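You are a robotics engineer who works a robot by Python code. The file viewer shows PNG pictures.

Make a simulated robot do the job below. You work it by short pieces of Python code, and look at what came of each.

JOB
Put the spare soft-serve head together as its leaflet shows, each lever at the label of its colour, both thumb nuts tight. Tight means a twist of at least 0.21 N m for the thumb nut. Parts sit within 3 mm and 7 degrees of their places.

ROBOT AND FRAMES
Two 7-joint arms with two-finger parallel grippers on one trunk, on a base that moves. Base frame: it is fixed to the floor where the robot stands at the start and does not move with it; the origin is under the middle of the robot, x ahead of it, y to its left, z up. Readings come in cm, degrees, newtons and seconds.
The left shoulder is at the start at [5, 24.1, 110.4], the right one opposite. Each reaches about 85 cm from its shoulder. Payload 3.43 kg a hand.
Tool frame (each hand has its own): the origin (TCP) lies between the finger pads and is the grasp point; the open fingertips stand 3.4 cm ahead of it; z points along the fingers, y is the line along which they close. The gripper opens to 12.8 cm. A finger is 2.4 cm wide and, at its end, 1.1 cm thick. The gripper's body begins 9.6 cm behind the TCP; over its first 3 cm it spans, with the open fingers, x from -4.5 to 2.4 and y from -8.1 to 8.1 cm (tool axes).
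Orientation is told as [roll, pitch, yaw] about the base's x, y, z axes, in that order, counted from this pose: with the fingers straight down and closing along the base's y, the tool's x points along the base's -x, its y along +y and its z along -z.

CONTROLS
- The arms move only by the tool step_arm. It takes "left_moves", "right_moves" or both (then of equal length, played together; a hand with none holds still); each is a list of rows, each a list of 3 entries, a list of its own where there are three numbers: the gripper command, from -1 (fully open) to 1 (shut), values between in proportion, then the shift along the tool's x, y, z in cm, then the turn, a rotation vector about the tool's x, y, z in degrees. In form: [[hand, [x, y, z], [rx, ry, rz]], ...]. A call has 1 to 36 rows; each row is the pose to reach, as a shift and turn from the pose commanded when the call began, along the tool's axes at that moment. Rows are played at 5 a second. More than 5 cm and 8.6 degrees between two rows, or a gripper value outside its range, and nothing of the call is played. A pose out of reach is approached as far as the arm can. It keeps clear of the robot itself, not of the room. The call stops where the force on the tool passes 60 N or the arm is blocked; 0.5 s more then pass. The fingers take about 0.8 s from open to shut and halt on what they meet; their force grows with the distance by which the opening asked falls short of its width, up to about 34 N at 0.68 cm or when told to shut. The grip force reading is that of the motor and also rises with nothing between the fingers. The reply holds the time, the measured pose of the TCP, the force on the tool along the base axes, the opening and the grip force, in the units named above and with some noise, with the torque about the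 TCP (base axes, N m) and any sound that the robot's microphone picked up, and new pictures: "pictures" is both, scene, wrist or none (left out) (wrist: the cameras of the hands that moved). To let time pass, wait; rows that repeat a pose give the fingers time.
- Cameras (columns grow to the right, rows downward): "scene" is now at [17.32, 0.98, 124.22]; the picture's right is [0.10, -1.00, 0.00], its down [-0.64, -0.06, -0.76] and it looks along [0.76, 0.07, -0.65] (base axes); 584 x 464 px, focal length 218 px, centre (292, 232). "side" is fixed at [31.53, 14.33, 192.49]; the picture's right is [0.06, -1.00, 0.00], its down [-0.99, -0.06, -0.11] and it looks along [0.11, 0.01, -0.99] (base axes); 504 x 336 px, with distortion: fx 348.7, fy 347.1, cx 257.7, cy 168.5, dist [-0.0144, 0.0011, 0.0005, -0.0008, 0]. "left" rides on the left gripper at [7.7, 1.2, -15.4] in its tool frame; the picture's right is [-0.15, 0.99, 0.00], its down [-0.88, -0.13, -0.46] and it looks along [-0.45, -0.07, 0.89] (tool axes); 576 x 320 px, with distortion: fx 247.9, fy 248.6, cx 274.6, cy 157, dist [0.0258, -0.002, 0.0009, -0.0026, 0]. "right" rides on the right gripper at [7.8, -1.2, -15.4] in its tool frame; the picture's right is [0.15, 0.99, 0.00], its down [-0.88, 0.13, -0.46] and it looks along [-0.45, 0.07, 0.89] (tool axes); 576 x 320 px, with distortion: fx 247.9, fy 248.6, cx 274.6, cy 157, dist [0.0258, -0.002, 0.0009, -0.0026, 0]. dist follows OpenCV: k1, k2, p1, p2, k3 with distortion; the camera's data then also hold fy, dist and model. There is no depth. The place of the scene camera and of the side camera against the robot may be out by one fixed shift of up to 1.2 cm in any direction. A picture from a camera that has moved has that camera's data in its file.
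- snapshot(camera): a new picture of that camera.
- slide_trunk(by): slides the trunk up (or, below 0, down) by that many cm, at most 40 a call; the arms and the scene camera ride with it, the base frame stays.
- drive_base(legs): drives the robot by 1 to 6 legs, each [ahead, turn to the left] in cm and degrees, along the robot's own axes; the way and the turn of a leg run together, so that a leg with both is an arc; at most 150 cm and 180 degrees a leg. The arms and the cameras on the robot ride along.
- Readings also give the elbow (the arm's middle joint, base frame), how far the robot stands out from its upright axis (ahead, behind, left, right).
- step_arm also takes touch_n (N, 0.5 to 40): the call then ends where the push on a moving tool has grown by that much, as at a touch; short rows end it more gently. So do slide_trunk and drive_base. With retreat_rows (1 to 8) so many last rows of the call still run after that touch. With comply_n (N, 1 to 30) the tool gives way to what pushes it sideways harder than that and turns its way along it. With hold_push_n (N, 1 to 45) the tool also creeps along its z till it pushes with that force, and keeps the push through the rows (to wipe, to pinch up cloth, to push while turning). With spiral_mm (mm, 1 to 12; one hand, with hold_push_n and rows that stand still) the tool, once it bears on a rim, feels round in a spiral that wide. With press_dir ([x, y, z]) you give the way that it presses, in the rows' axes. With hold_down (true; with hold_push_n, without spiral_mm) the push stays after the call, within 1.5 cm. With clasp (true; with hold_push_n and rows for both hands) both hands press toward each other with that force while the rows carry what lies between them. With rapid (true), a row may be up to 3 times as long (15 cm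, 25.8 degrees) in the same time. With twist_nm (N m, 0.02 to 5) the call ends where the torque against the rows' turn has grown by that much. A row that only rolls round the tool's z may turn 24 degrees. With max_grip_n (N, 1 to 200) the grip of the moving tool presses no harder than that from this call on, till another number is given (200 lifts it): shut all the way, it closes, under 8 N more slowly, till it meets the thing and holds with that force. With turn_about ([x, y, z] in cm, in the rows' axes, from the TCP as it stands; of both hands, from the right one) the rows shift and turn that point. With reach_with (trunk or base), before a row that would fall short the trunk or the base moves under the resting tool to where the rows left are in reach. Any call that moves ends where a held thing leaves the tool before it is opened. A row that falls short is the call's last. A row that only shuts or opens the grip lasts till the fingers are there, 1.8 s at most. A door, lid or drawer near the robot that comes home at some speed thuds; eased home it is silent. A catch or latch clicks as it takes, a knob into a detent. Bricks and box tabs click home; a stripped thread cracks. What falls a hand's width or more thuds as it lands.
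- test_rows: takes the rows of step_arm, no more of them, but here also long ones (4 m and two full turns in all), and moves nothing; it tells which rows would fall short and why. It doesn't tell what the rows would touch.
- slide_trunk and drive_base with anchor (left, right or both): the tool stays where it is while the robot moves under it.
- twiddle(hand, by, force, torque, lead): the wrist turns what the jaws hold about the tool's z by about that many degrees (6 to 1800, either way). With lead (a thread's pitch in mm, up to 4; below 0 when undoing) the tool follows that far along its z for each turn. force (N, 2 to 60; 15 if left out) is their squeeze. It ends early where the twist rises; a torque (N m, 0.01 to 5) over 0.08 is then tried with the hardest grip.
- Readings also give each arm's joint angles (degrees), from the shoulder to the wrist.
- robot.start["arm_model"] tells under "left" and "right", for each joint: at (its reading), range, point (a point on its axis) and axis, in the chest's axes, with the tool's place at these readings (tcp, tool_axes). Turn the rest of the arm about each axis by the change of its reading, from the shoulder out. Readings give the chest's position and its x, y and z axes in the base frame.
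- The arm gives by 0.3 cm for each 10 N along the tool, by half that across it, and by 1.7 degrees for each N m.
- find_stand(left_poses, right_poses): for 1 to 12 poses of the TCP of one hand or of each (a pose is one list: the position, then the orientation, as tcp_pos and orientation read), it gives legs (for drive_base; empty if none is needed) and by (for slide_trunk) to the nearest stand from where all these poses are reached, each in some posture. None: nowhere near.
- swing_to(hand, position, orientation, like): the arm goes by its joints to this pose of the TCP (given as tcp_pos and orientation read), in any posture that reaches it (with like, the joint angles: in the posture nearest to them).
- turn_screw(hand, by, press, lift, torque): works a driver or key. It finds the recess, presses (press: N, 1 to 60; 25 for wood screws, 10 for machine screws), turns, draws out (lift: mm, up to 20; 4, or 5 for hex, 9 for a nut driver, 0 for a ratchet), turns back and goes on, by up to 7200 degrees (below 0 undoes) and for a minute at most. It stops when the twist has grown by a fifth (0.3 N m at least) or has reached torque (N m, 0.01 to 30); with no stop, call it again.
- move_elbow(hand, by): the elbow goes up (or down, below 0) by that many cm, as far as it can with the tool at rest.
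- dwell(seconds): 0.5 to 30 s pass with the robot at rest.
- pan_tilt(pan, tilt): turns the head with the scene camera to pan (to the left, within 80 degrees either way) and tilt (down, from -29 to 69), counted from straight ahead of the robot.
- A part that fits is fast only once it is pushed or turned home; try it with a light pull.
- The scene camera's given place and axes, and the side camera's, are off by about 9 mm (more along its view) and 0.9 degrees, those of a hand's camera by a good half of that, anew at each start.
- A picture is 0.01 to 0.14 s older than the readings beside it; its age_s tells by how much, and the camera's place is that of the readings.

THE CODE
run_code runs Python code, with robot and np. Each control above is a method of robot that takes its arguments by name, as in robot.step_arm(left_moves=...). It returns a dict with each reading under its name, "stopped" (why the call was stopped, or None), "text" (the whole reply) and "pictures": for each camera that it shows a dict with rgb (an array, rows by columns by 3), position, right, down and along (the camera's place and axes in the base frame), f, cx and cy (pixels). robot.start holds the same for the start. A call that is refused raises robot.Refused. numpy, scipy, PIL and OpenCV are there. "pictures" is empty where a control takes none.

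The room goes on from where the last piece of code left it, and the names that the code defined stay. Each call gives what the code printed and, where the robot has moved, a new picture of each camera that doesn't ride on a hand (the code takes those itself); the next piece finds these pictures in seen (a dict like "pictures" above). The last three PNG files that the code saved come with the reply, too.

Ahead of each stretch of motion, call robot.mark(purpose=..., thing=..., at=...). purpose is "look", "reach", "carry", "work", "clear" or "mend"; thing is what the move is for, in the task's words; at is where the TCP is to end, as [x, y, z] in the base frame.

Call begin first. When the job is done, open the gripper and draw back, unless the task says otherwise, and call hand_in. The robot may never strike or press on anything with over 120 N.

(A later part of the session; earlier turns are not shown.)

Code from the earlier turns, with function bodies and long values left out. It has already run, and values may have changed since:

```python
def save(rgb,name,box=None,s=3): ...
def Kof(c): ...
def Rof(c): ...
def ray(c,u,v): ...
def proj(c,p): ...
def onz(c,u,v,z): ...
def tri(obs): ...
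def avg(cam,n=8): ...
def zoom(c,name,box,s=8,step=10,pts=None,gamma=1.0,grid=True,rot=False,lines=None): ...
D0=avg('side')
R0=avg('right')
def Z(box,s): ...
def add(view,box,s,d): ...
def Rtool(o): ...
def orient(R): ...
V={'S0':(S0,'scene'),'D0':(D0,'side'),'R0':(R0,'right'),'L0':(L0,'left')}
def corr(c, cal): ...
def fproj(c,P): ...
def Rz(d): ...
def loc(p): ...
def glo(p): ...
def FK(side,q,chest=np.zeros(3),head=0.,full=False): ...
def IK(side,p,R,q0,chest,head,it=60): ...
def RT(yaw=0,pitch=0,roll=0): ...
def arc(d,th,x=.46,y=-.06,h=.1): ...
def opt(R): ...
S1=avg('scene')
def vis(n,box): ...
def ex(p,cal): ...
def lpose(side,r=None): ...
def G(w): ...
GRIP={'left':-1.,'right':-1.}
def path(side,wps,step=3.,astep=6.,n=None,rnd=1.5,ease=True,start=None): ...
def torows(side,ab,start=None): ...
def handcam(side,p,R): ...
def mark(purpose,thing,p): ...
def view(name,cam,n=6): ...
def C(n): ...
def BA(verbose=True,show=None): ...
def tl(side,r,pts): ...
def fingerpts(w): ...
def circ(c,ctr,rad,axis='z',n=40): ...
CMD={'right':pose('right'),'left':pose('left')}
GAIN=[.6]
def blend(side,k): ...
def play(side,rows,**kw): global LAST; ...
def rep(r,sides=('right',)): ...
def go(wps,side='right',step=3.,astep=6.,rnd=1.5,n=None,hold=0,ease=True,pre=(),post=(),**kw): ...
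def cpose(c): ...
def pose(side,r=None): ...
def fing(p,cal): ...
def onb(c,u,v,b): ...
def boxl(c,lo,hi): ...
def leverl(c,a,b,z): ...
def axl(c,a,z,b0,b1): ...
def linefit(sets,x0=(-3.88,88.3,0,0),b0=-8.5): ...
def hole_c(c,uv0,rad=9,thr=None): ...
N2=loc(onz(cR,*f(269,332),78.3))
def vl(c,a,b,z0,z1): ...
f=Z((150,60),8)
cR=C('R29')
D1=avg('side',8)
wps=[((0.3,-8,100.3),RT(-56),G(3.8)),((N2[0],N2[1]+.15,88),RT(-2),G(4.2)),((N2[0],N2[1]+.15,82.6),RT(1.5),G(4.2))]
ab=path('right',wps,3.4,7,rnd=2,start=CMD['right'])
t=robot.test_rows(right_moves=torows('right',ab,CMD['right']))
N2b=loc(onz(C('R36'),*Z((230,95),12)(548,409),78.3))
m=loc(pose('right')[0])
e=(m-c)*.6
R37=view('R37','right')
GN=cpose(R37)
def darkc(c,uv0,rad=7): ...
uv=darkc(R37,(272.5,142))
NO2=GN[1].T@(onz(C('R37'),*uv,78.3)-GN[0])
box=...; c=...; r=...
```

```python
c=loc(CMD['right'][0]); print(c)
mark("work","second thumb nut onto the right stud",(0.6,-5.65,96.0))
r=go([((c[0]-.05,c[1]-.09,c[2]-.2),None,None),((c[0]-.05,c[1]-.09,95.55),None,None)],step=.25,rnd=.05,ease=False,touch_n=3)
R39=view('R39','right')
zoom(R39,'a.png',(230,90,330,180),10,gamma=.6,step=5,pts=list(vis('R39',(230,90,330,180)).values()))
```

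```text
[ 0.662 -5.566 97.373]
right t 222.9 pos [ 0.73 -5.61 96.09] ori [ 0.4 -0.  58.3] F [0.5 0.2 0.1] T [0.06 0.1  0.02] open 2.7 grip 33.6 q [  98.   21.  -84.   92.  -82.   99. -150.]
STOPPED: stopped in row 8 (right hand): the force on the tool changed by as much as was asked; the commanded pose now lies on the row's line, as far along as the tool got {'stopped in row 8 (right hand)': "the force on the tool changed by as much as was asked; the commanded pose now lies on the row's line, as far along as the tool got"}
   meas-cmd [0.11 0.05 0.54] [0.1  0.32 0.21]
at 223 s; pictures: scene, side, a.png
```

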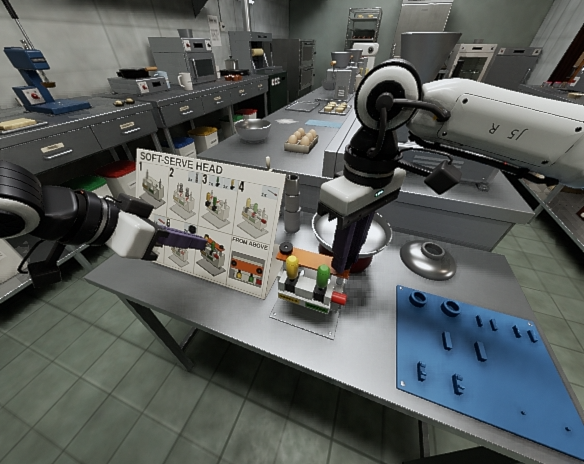

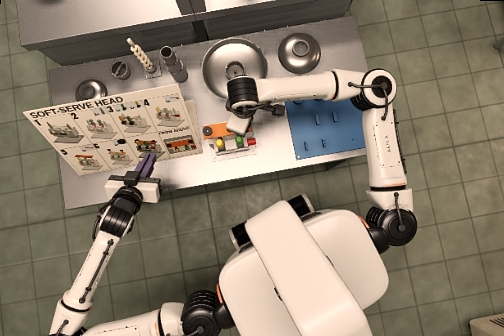

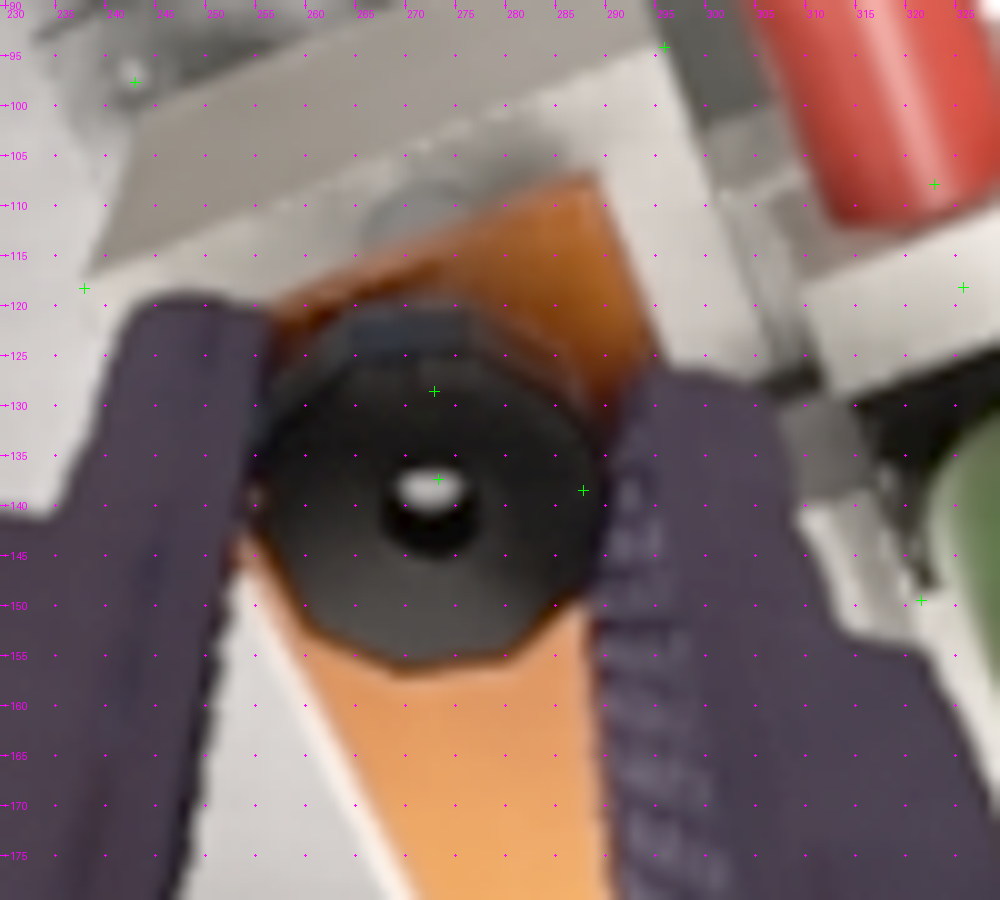

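```python
mark("work","second thumb nut",(0.73,-5.6,95.6))
wrap=lambda a:((a+180)%360)-180
ang=[8,24]+list(range(44,285,20))
r=play('right',[[1.0,[0,0,0],[0,0,float(wrap(a))]] for a in ang],hold_push_n=3,twist_nm=0.12,turn_about=[-.035,-.035,0])
tot=284
def windback(deg,ctr=None,dz=0):
    p,R=CMD['right']; d=np.zeros(3) if ctr is None else R.T@(glo((ctr[0],ctr[1],loc(p)[2]))-p)
    d[2]+=dz
    n=int(np.ceil((deg-20)/23.5)); a=[0,0,10]+list(np.linspace(10,deg-10,n+1)[1:])+[deg]
    return play('right',[[G(3.5),(d*min(1,i/6)).round(3).tolist(),[0,0,float(wrap(-x+1e-3))]] for i,x in enumerate(a)])
def stroke(deg):
    n=int(np.ceil((deg-20)/21)); a=[0,10]+list(np.linspace(10,deg-10,n+1)[1:])+[deg]
    return play('right',[[1.0,[0,0,round(.1*x/360,4)],[0,0,float(wrap(x+1e-3))]] for x in a],twist_nm=0.12,max_grip_n=15)
Rv=view('R40','right',4); zoom(Rv,'a.png',(240,105,310,170),10,gamma=.6,step=5)
if not r['stopped']:
    r=windback(288,dz=-.02)
    r=stroke(288); tot+=288
    Rv=view('R41','right',4); zoom(Rv,'b.png',(240,105,310,170),10,gamma=.6,step=5)
```

```text
right t 226.4 pos [ 0.72 -5.6  95.95] ori [  0.1  -0.1 133.8] F [-0.7  2.6  2.6] T [ 0.02 -0.01  0.04] open 2.7 grip 34.1 q [108.  20. -97.  92. -73.  89. 132.]
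   meas-cmd [-0.01  0.   -0.14] [-0.21 -0.29 -0.48]
right t 230.4 pos [ 0.65 -5.7  95.94] ori [ 0.1  0.  62.4] F [ 0.2  0.1 -0.4] T [-0.01  0.02 -0.03] open 3.48 grip 0.1 q [  96.   20.  -82.   92.  -83.  101. -154.]
   meas-cmd [-0.07 -0.1  -0.03] [0.05 0.01 0.62]
right t 234.7 pos [ 0.76 -5.68 95.79] ori [ -0.2  -0.2 133.7] F [-0.5  0.8  2.9] T [0.01 0.03 0.01] open 2.72 grip 13.3 q [108.  21. -96.  93. -74.  89. 133.]
   meas-cmd [ 0.06 -0.05 -0.09] [ 0.34 -0.1  -0.22]
at 235 s; pictures: scene, side, a.png, b.png
```

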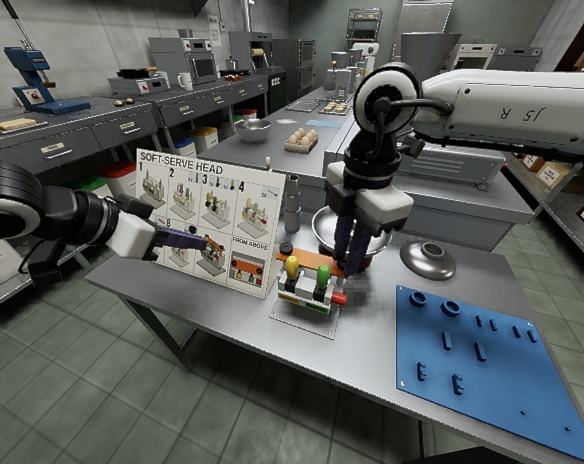

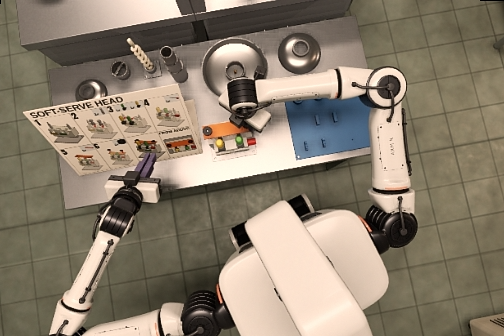

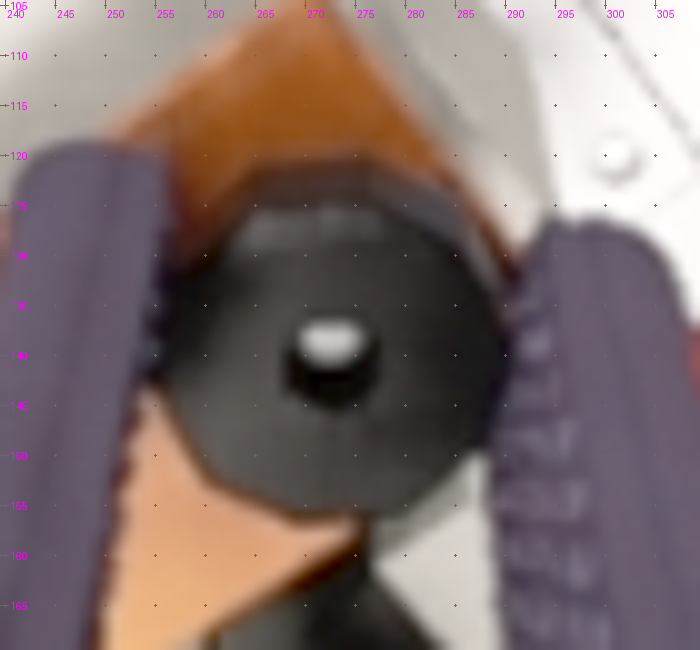

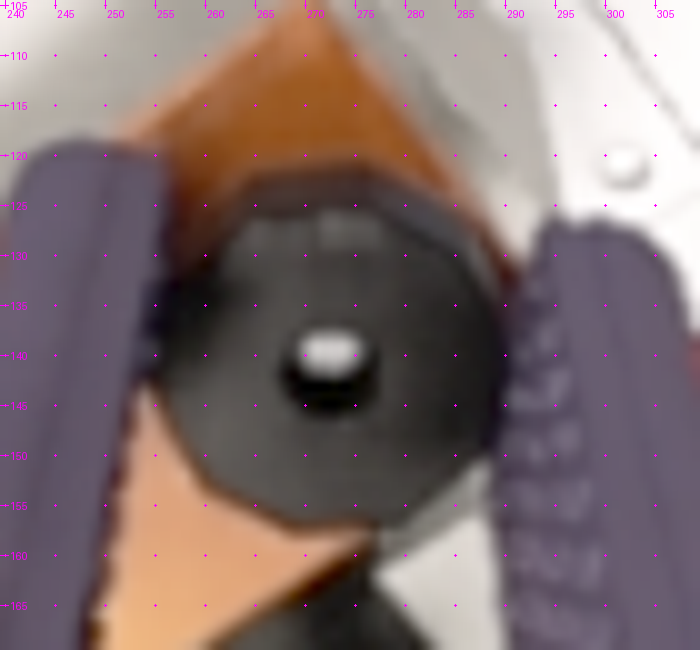

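```python
for i in range(2):
    r=windback(288)
    r=stroke(288); tot+=288
    Rv=view('R4%d'%(2+i),'right',4); zoom(Rv,'ab'[i]+'.png',(240,105,310,170),10,gamma=.6,step=5)
    if r['stopped']: break
print(tot)
```

```text
right t 238.8 pos [ 0.73 -5.71 95.86] ori [ 0.1  0.1 62.6] F [0.3 0.  0. ] T [ 0.   -0.04 -0.02] open 3.53 grip 0.0 q [  95.   20.  -81.   92.  -84.  101. -154.]
   meas-cmd [ 0.03 -0.08 -0.02] [-0.03  0.    0.61]
right t 243.2 pos [ 0.83 -5.71 95.61] ori [ -0.2  -0.3 133.9] F [-1.   1.3  0.6] T [0.05 0.06 0.05] open 2.74 grip 12.7 q [107.  21. -96.  93. -74.  89. 132.]
   meas-cmd [ 0.13 -0.07 -0.19] [ 0.43  0.04 -0.15]
right t 247.2 pos [ 0.73 -5.61 95.71] ori [ 0.2 -0.  62.4] F [0.3 0.8 0.8] T [ 0.    0.   -0.01] open 3.52 grip 0.1 q [  95.   20.  -80.   92.  -85.  101. -154.]
   meas-cmd [-0.01  0.05 -0.04] [0.06 0.09 0.32]
right t 251.6 pos [ 0.88 -5.66 95.63] ori [ -0.4  -0.3 134. ] F [-1.8  4.1  0.9] T [0.04 0.08 0.06] open 2.75 grip 12.4 q [107.  21. -96.  93. -74.  89. 132.]
   meas-cmd [ 0.15 -0.01 -0.03] [ 0.46 -0.07 -0.12]
1148
at 252 s; pictures: scene, side, a.png, b.png
```

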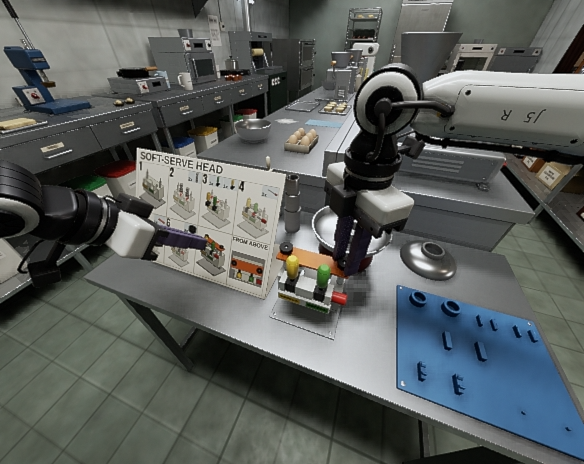

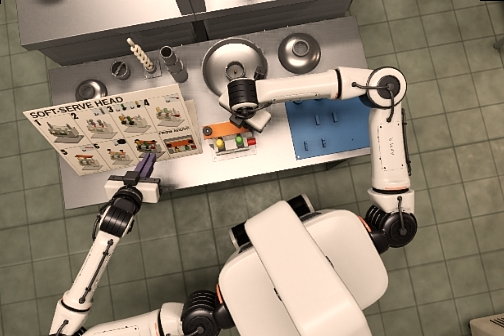

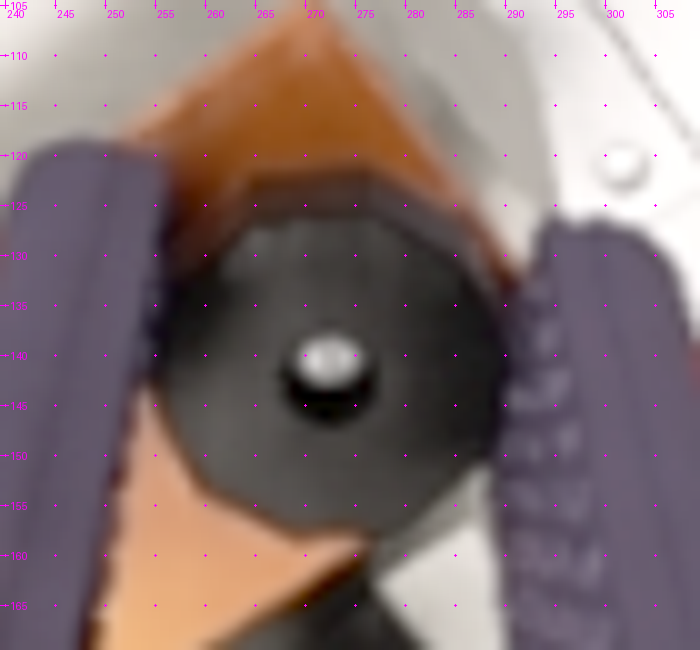

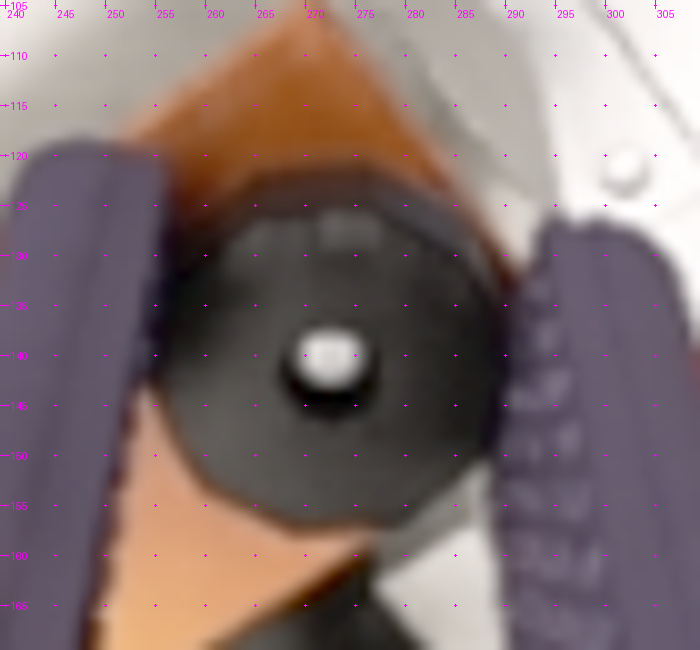

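```python
r=windback(252,ctr=(0.74,-5.6))
r=robot.twiddle(hand='right',by=900,force=15,torque=0.30,lead=1.0); LAST=r; rep(r); print(r['text'][-150:])
CMD['right']=pose('right'); GRIP['right']=G(r['right_opening'])
R44=view('R44','right'); S44=view('S44','scene')
zoom(R44,'a.png',(230,100,320,180),10,gamma=.6,step=5)
zoom(S44,'b.png',(270,230,370,325),11)
```

```text
right t 255.8 pos [ 0.66 -5.7  95.61] ori [ 0.1  0.1 26.4] F [ 0.6 -0.9 -0.1] T [ 0.01 -0.06 -0.01] open 3.55 grip 0.1 q [  97.   21.  -82.   93.  -83.  100. -118.]
   meas-cmd [-0.08 -0.1  -0.05] [-0.04  0.04  0.28]
right t 281.4 pos [ 0.74 -5.67 95.62] ori [  0.   -0.2 -97.4] F [ 0.5 -0.4 -1.2] T [ 0.01 -0.02 -0.01] open 4.22 grip 0.0 q [ 97.  20. -83.  92. -83.  99.   6.]
STOPPED: the twist at the wrist rose to the torque asked for {'left_mean force': [-0.15, 0.18, -0.01], 'right_mean force': [0.1, -0.09, -0.16], 'fingers rolled': 299.0, 'strokes': 4}
8786, 0.0], [0.0, 0.0, 1.0]]
head pan, tilt: [5.5, 40.4]
fingers rolled: 299.0
strokes: 4
stopped: the twist at the wrist rose to the torque asked for
at 281 s; pictures: scene, side, a.png, b.png
```

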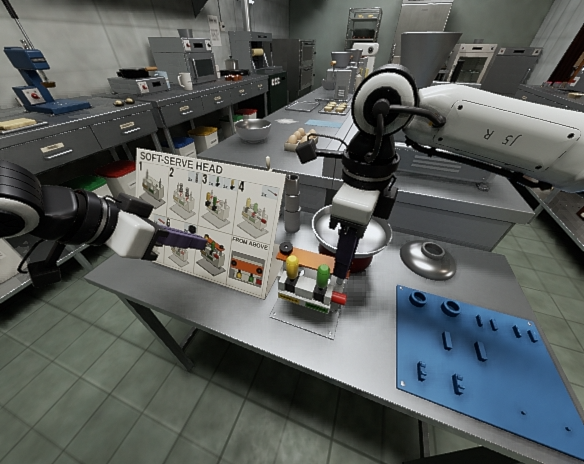

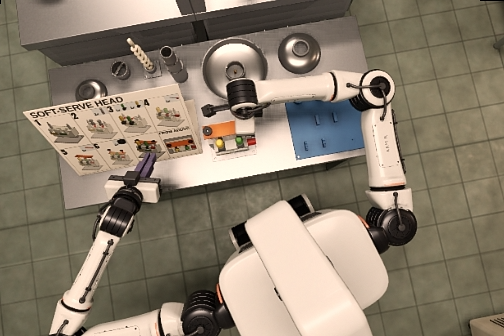

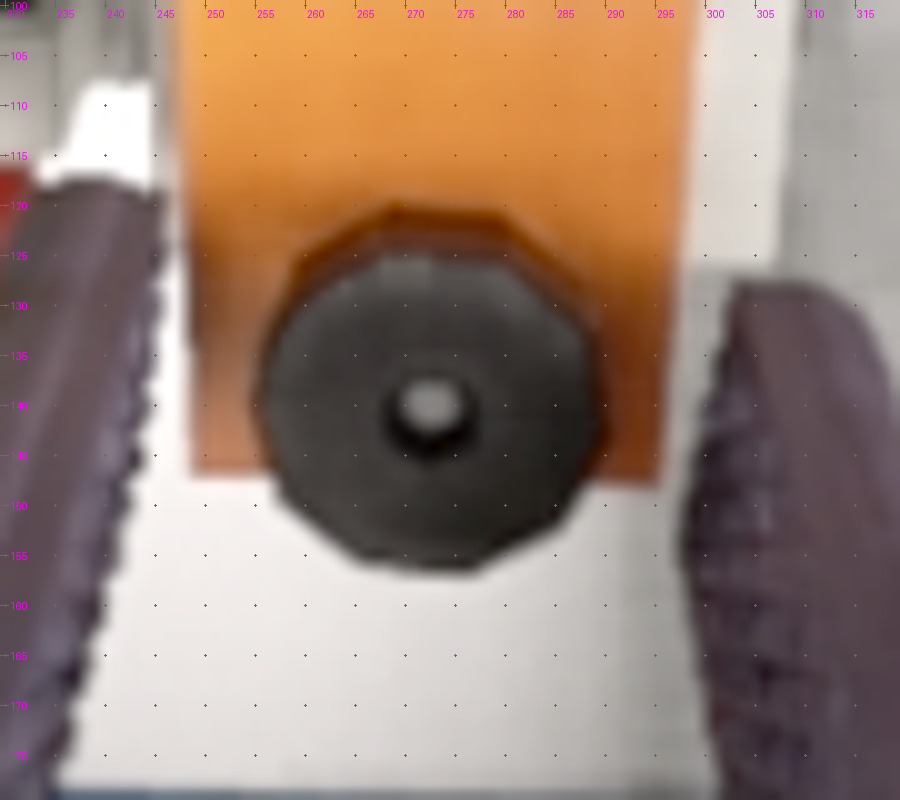

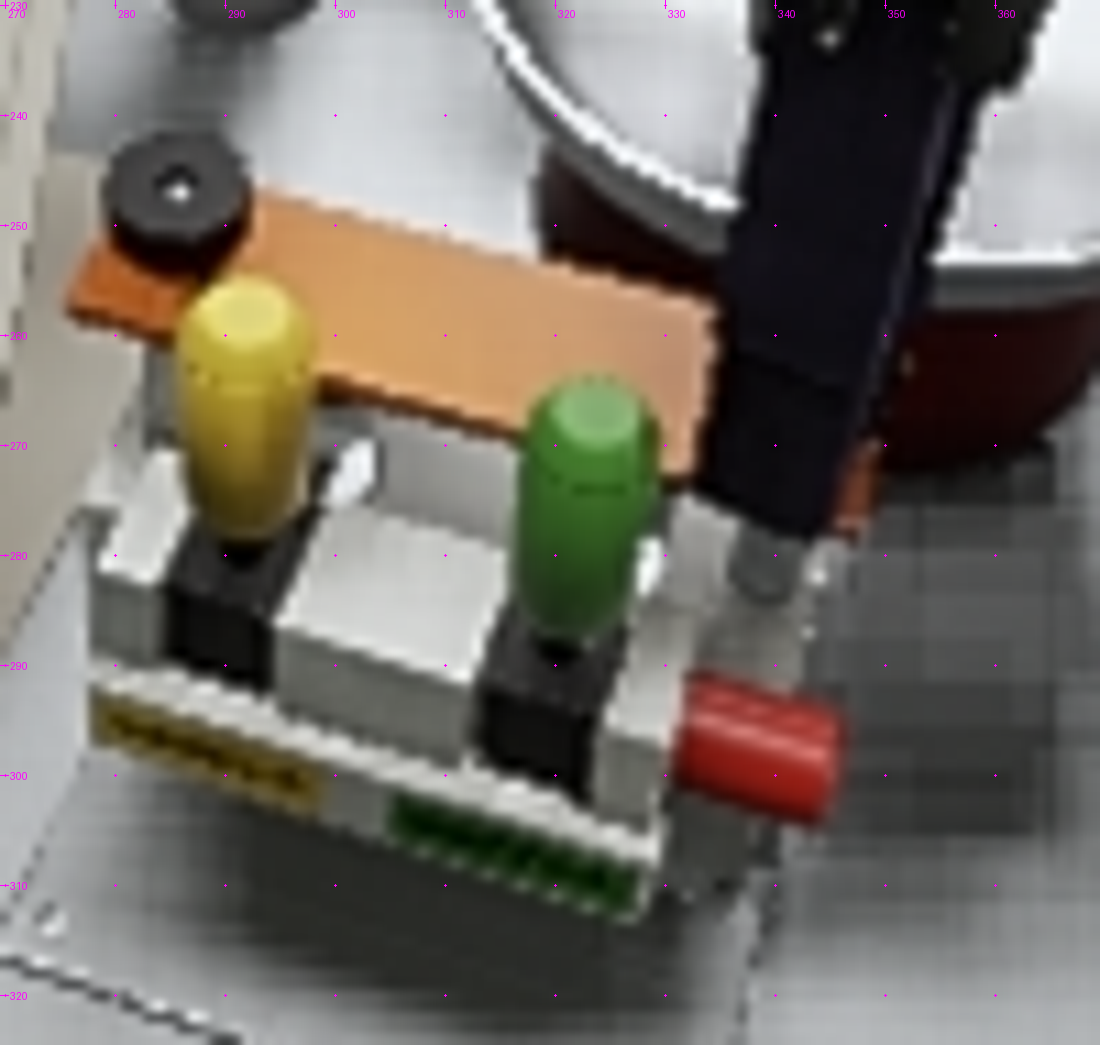

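```python
r=play('right',[[G(3.7),[0,0,0],[0,0,6]],[G(3.3),[0,0,0],[0,0,11.3]],[G(3.3),[0,0,0],[0,0,11.3]],[1.0,[0,0,0],[0,0,11.3]]],max_grip_n=200)
y0=lpose('right')[1][2]; T0=r['right_torque'][2]
R45=view('R45','right',4); zoom(R45,'a.png',(230,100,320,180),10,gamma=.6,step=5)
tw=float(np.clip(0.33-T0,.1,.45))
r=play('right',[[1.0,[0,0,0],[0,0,.8*i]] for i in range(1,21)],twist_nm=tw)
print('T0',T0,'asked growth',tw,'turned',y0-lpose('right')[1][2],'torque',r['right_torque'])
R46=view('R46','right',4); zoom(R46,'b.png',(230,100,320,180),10,gamma=.6,step=5)
```

```text
right t 282.7 pos [ 0.72 -5.54 95.6 ] ori [   0.    -0.2 -108.3] F [-0.7  1.2 -1.1] T [ 0.02 -0.05  0.03] open 2.69 grip 33.8 q [ 97.  20. -83.  92. -83.  99.  17.]
STOPPED: None {'left_mean force': [0.0, 0.11, -0.05], 'right_mean force': [0.01, 0.03, -0.17]}
   meas-cmd [-0.03  0.13 -0.03] [0.04 0.02 0.35]
right t 283.6 pos [ 0.9  -5.54 95.61] ori [   0.1   -0.1 -109.1] F [ 0.1 -0.1  0.3] T [-0.03  0.07 -0.12] open 2.69 grip 34.2 q [ 97.  20. -83.  92. -83.  99.  18.]
STOPPED: stopped in row 3 (right hand): the torque grew by the amount asked; the commanded pose is now the measured one {'stopped in row 3 (right hand)': 'the torque grew by the amount asked; the commanded pose is now the measured one'}
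   meas-cmd [ 0.16  0.1  -0.  ] [ 0.05 -0.03 15.46]
T0 0.03 asked growth 0.30000000000000004 turned 0.8064781456852899 torque [-0.04, 0.06, -0.12]
at 284 s; pictures: scene, side, a.png, b.png
```

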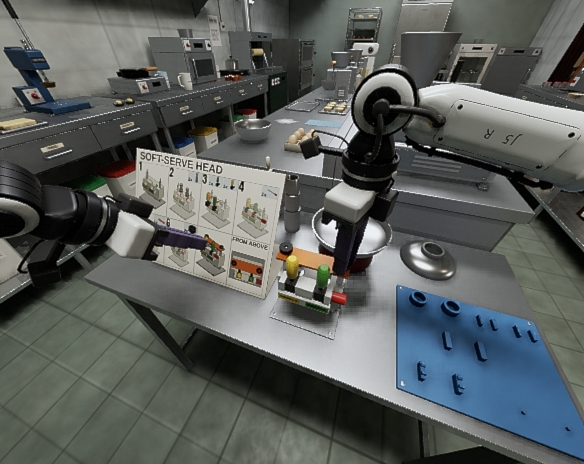

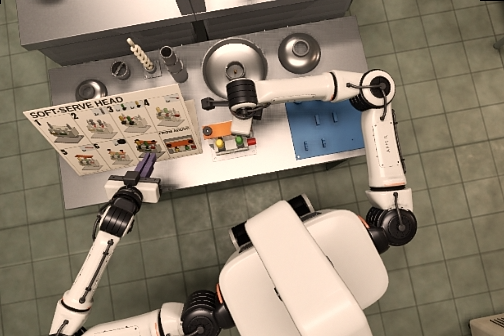

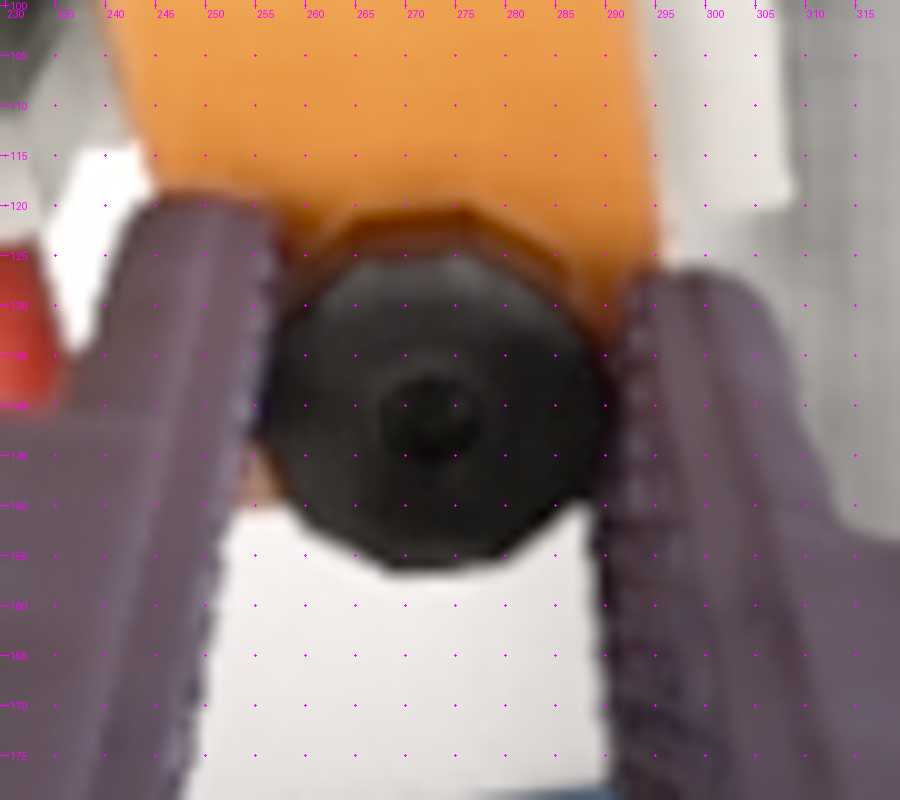

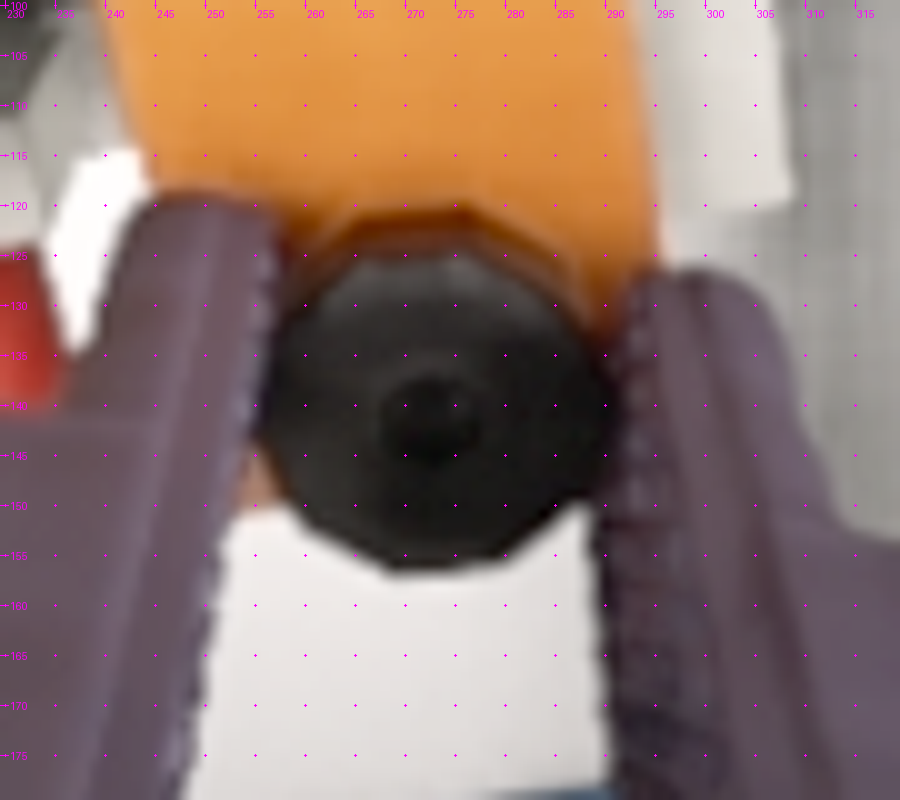

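```python
c=loc(CMD['right'][0])
mark("clear","second thumb nut",(c[0],c[1],101))
r=go([((c[0],c[1],101.0),None,None)],step=2.2,ease=False,pre=[G(3.7),G(3.7)])
R47=view('R47','right'); L47=view('L47','left',8)
zoom(R47,'a.png',(160,0,380,170),6,gamma=.8,grid=False)
zoom(L47,'b.png',(15,105,190,225),8,gamma=.8,rot=True,grid=False)
```

```text
right t 285.5 pos [  0.86  -5.6  101.11] ori [  -0.    -0.  -108.5] F [ 0.2  0.3 -0.6] T [-0.01 -0.02 -0.01] open 3.69 grip 0.0 q [104.  19. -83.  89. -77. 102.  16.]
   meas-cmd [-0.03 -0.06  0.11] [0.12 0.14 0.58]
at 286 s; pictures: scene, side, a.png, b.png
```

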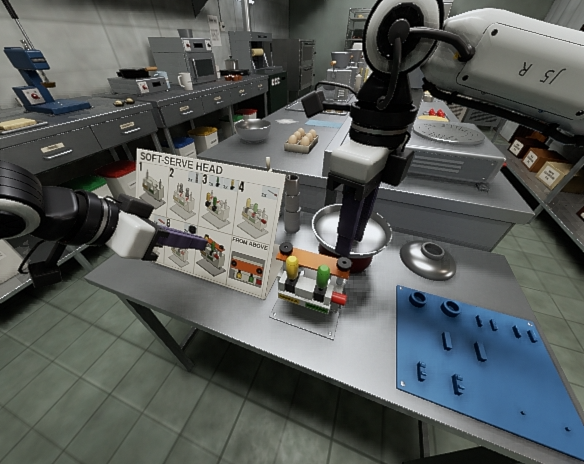

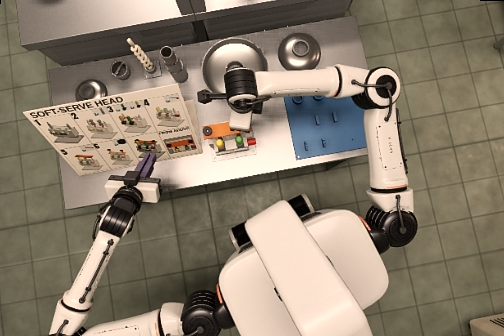

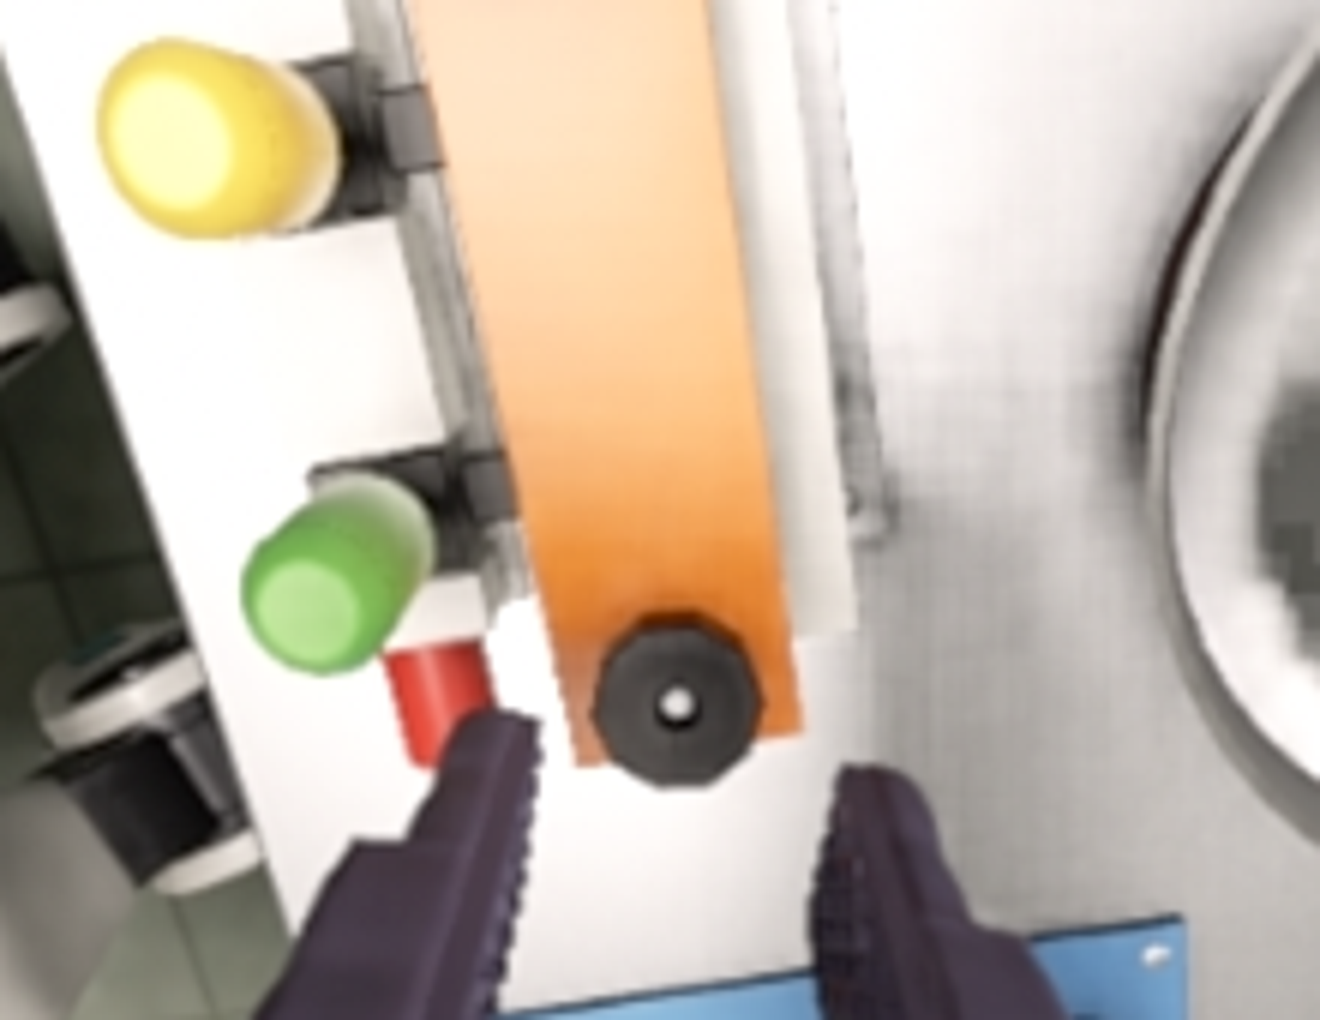

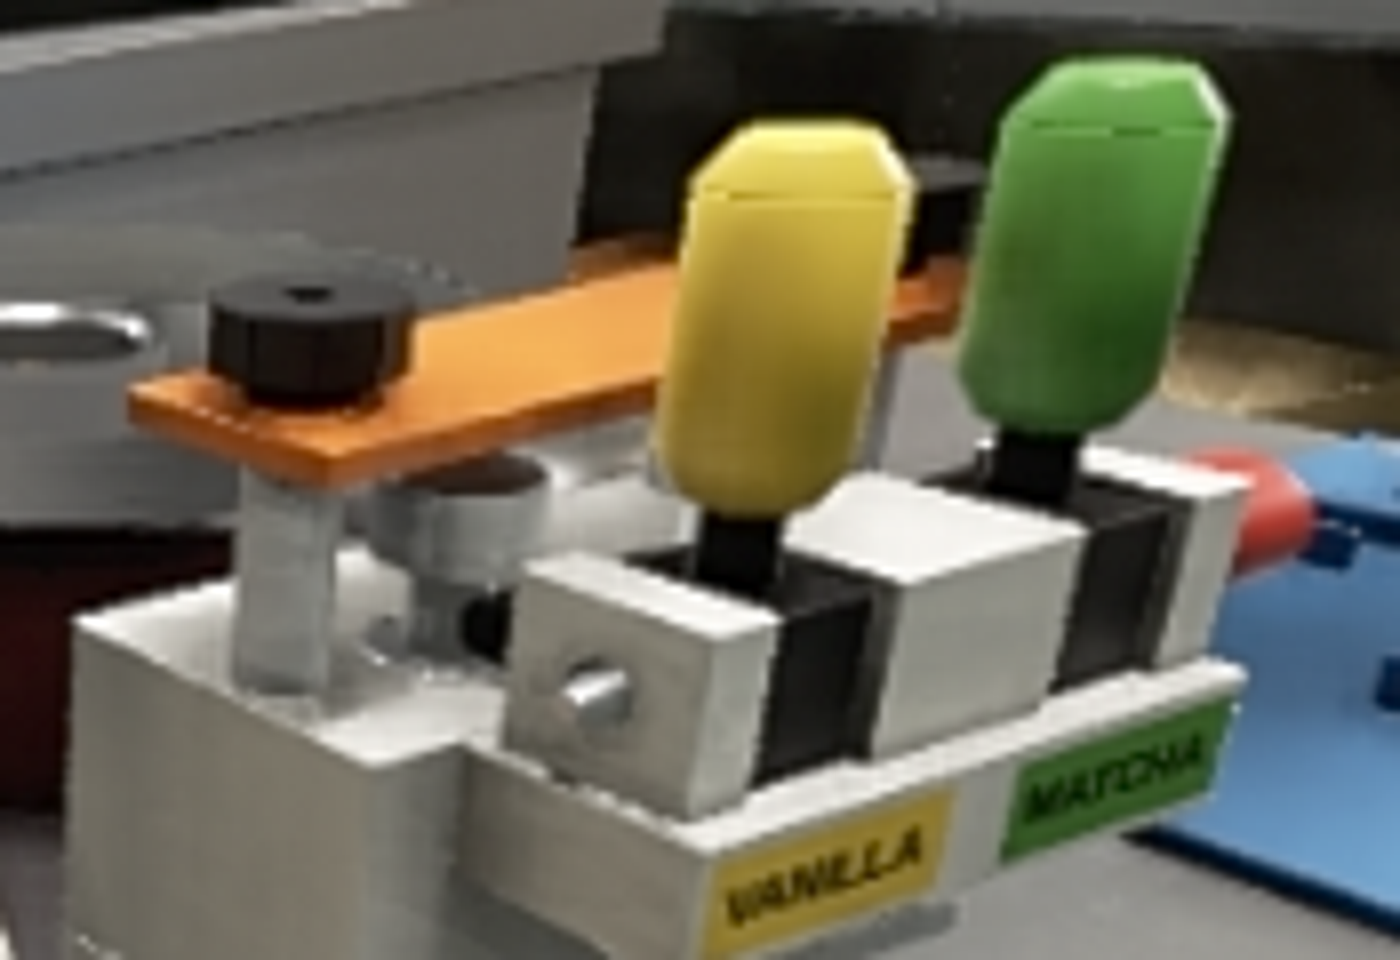

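```python
CMD['left']=pose('left')
abR=path('right',[((-2,-20,105),RT(-85),-1.0)],n=8,start=CMD['right'])
pl=loc(CMD['left'][0]); abL=path('left',[((pl[0]-2,pl[1]+3,pl[2]+5),None,-1.0)],n=8,start=CMD['left'])
rowsR=torows('right',abR,CMD['right']); rowsL=torows('left',abL,CMD['left'])
t=robot.test_rows(left_moves=rowsL,right_moves=rowsR); print(t['text'])
zoom(L47,'a.png',(55,160,180,215),11,gamma=.6,rot=True,grid=False,lines=[circ(C('L47'),(.73,b,93.0),1.38) for b in(6.05,-5.57)])
if 'every row' in t['text']:
    mark("clear","soft-serve head",(-2,-20,105))
    r=robot.step_arm(left_moves=rowsL,right_moves=rowsR); LAST=r; rep(r,('left','right'))
    S48=view('S48','scene'); D48=avg('side',6)
    zoom(S48,'b.png',(265,230,365,325),10,grid=False,lines=[circ(C('S48'),(.73,b,93.0),1.38) for b in(6.05,-5.57)])
    im=np.concatenate([D0['rgb'][10:185,10:400],D48['rgb'][10:185,10:400]],0); save(im,'c.png',None,3.2)
```

```text
every row is in reach
left t 287.6 pos [-7.75 26.95 99.54] ori [ -0.  -42.2 -14.2] F [ 0.8  0.1 -0.4] T [ 0.    0.01 -0.04] open 12.81 grip 0.1 q [108.  86. -94. 129.  89. -59.  16.]
right t 287.6 pos [ -2.04 -19.93 104.94] ori [  0.   -0.2 -84.5] F [ 0.2 -1.2 -0.6] T [-0.02  0.01  0.02] open 12.78 grip 0.0 q [114.  45. -84. 109. -66. 106. -11.]
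at 288 s; pictures: scene, side, a.png, b.png, c.png
```

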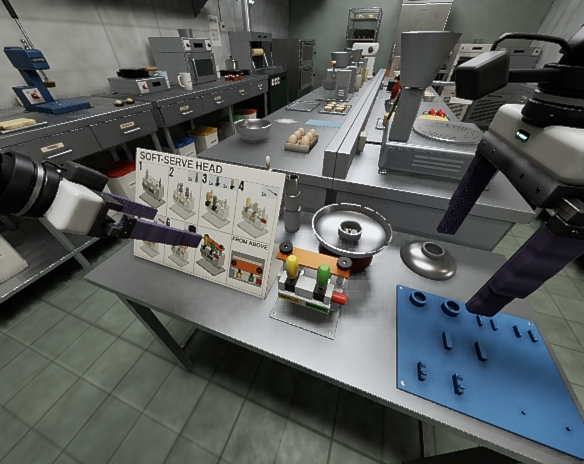

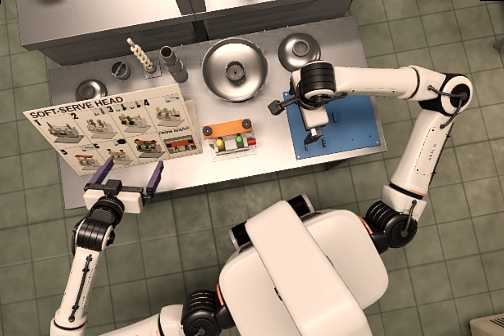

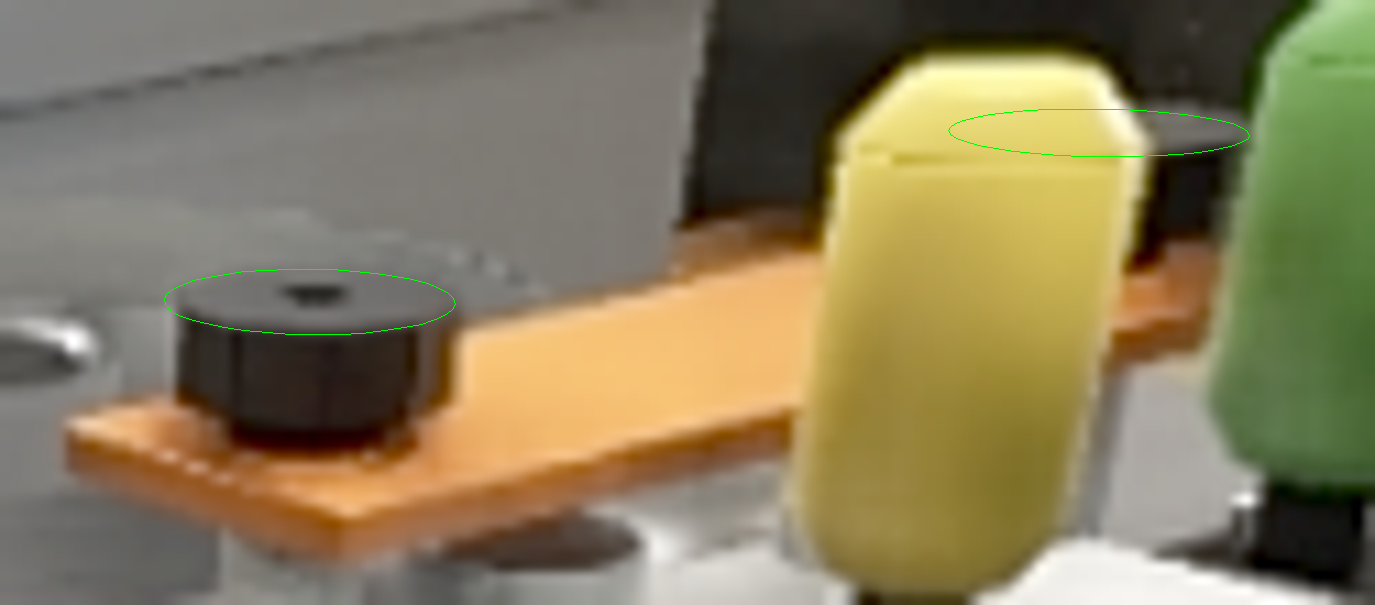

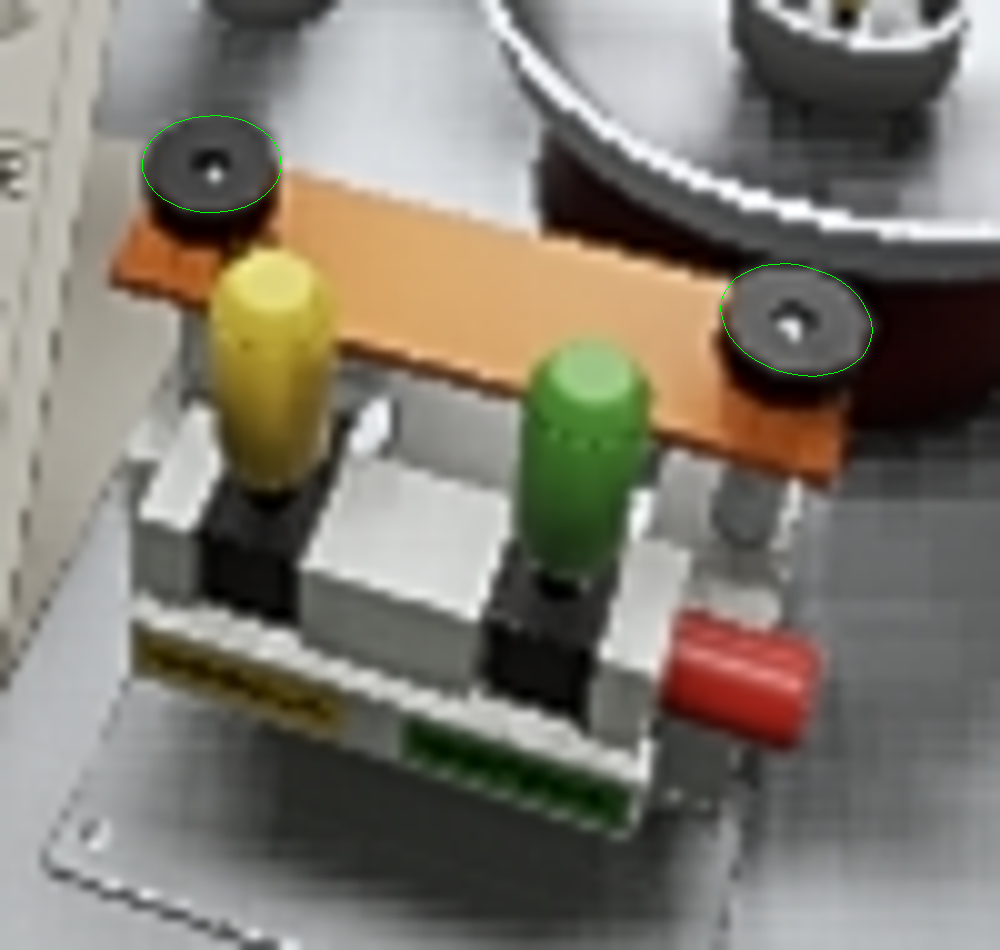

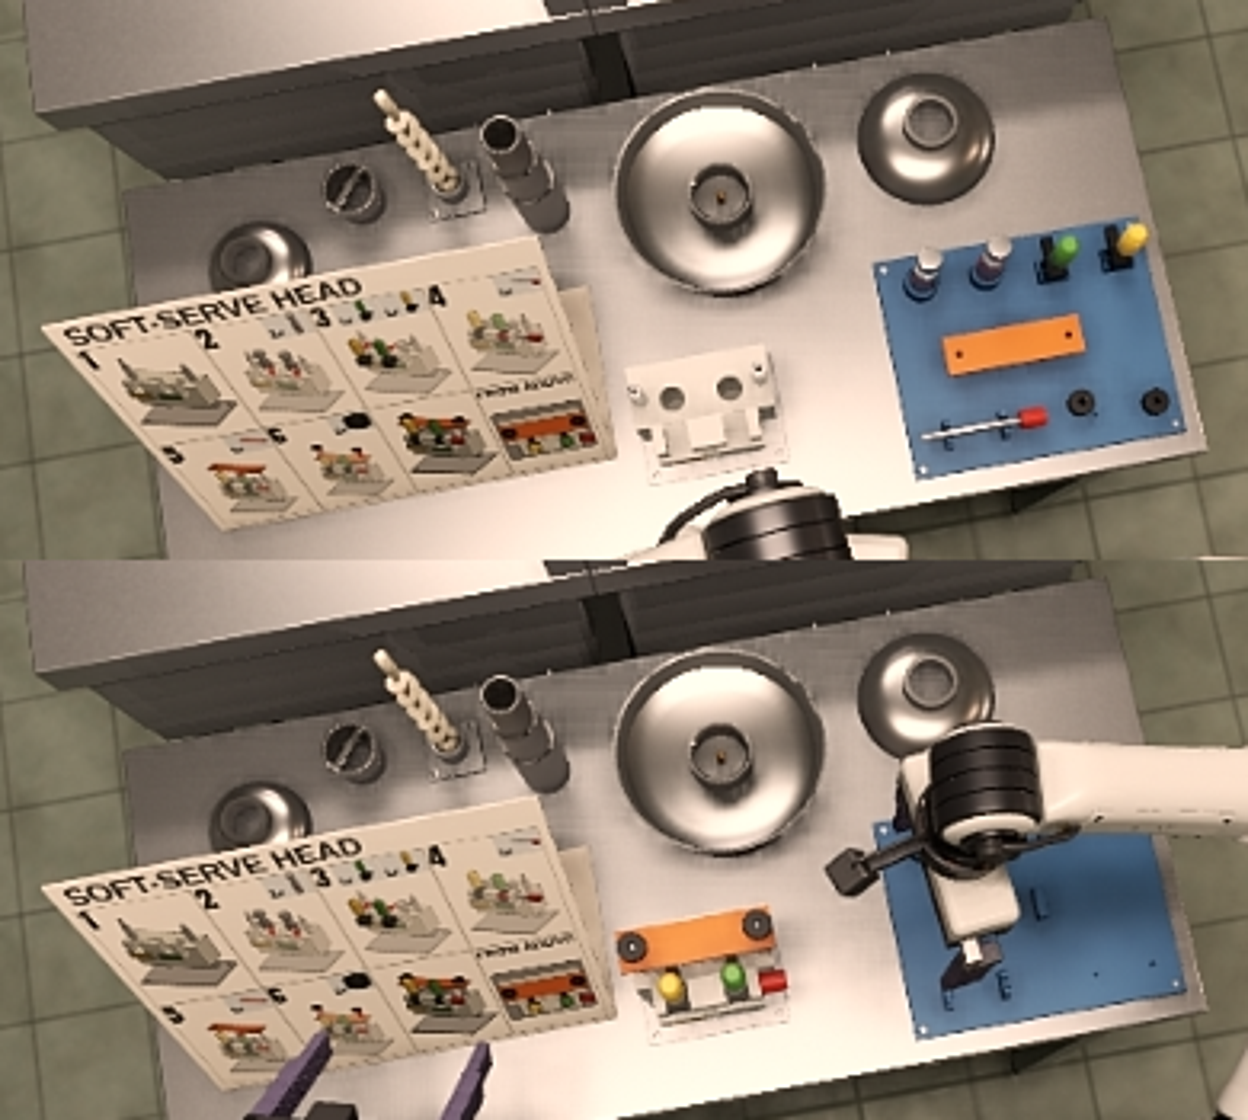

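Request:
hand_in()

```text
Handed in.
```

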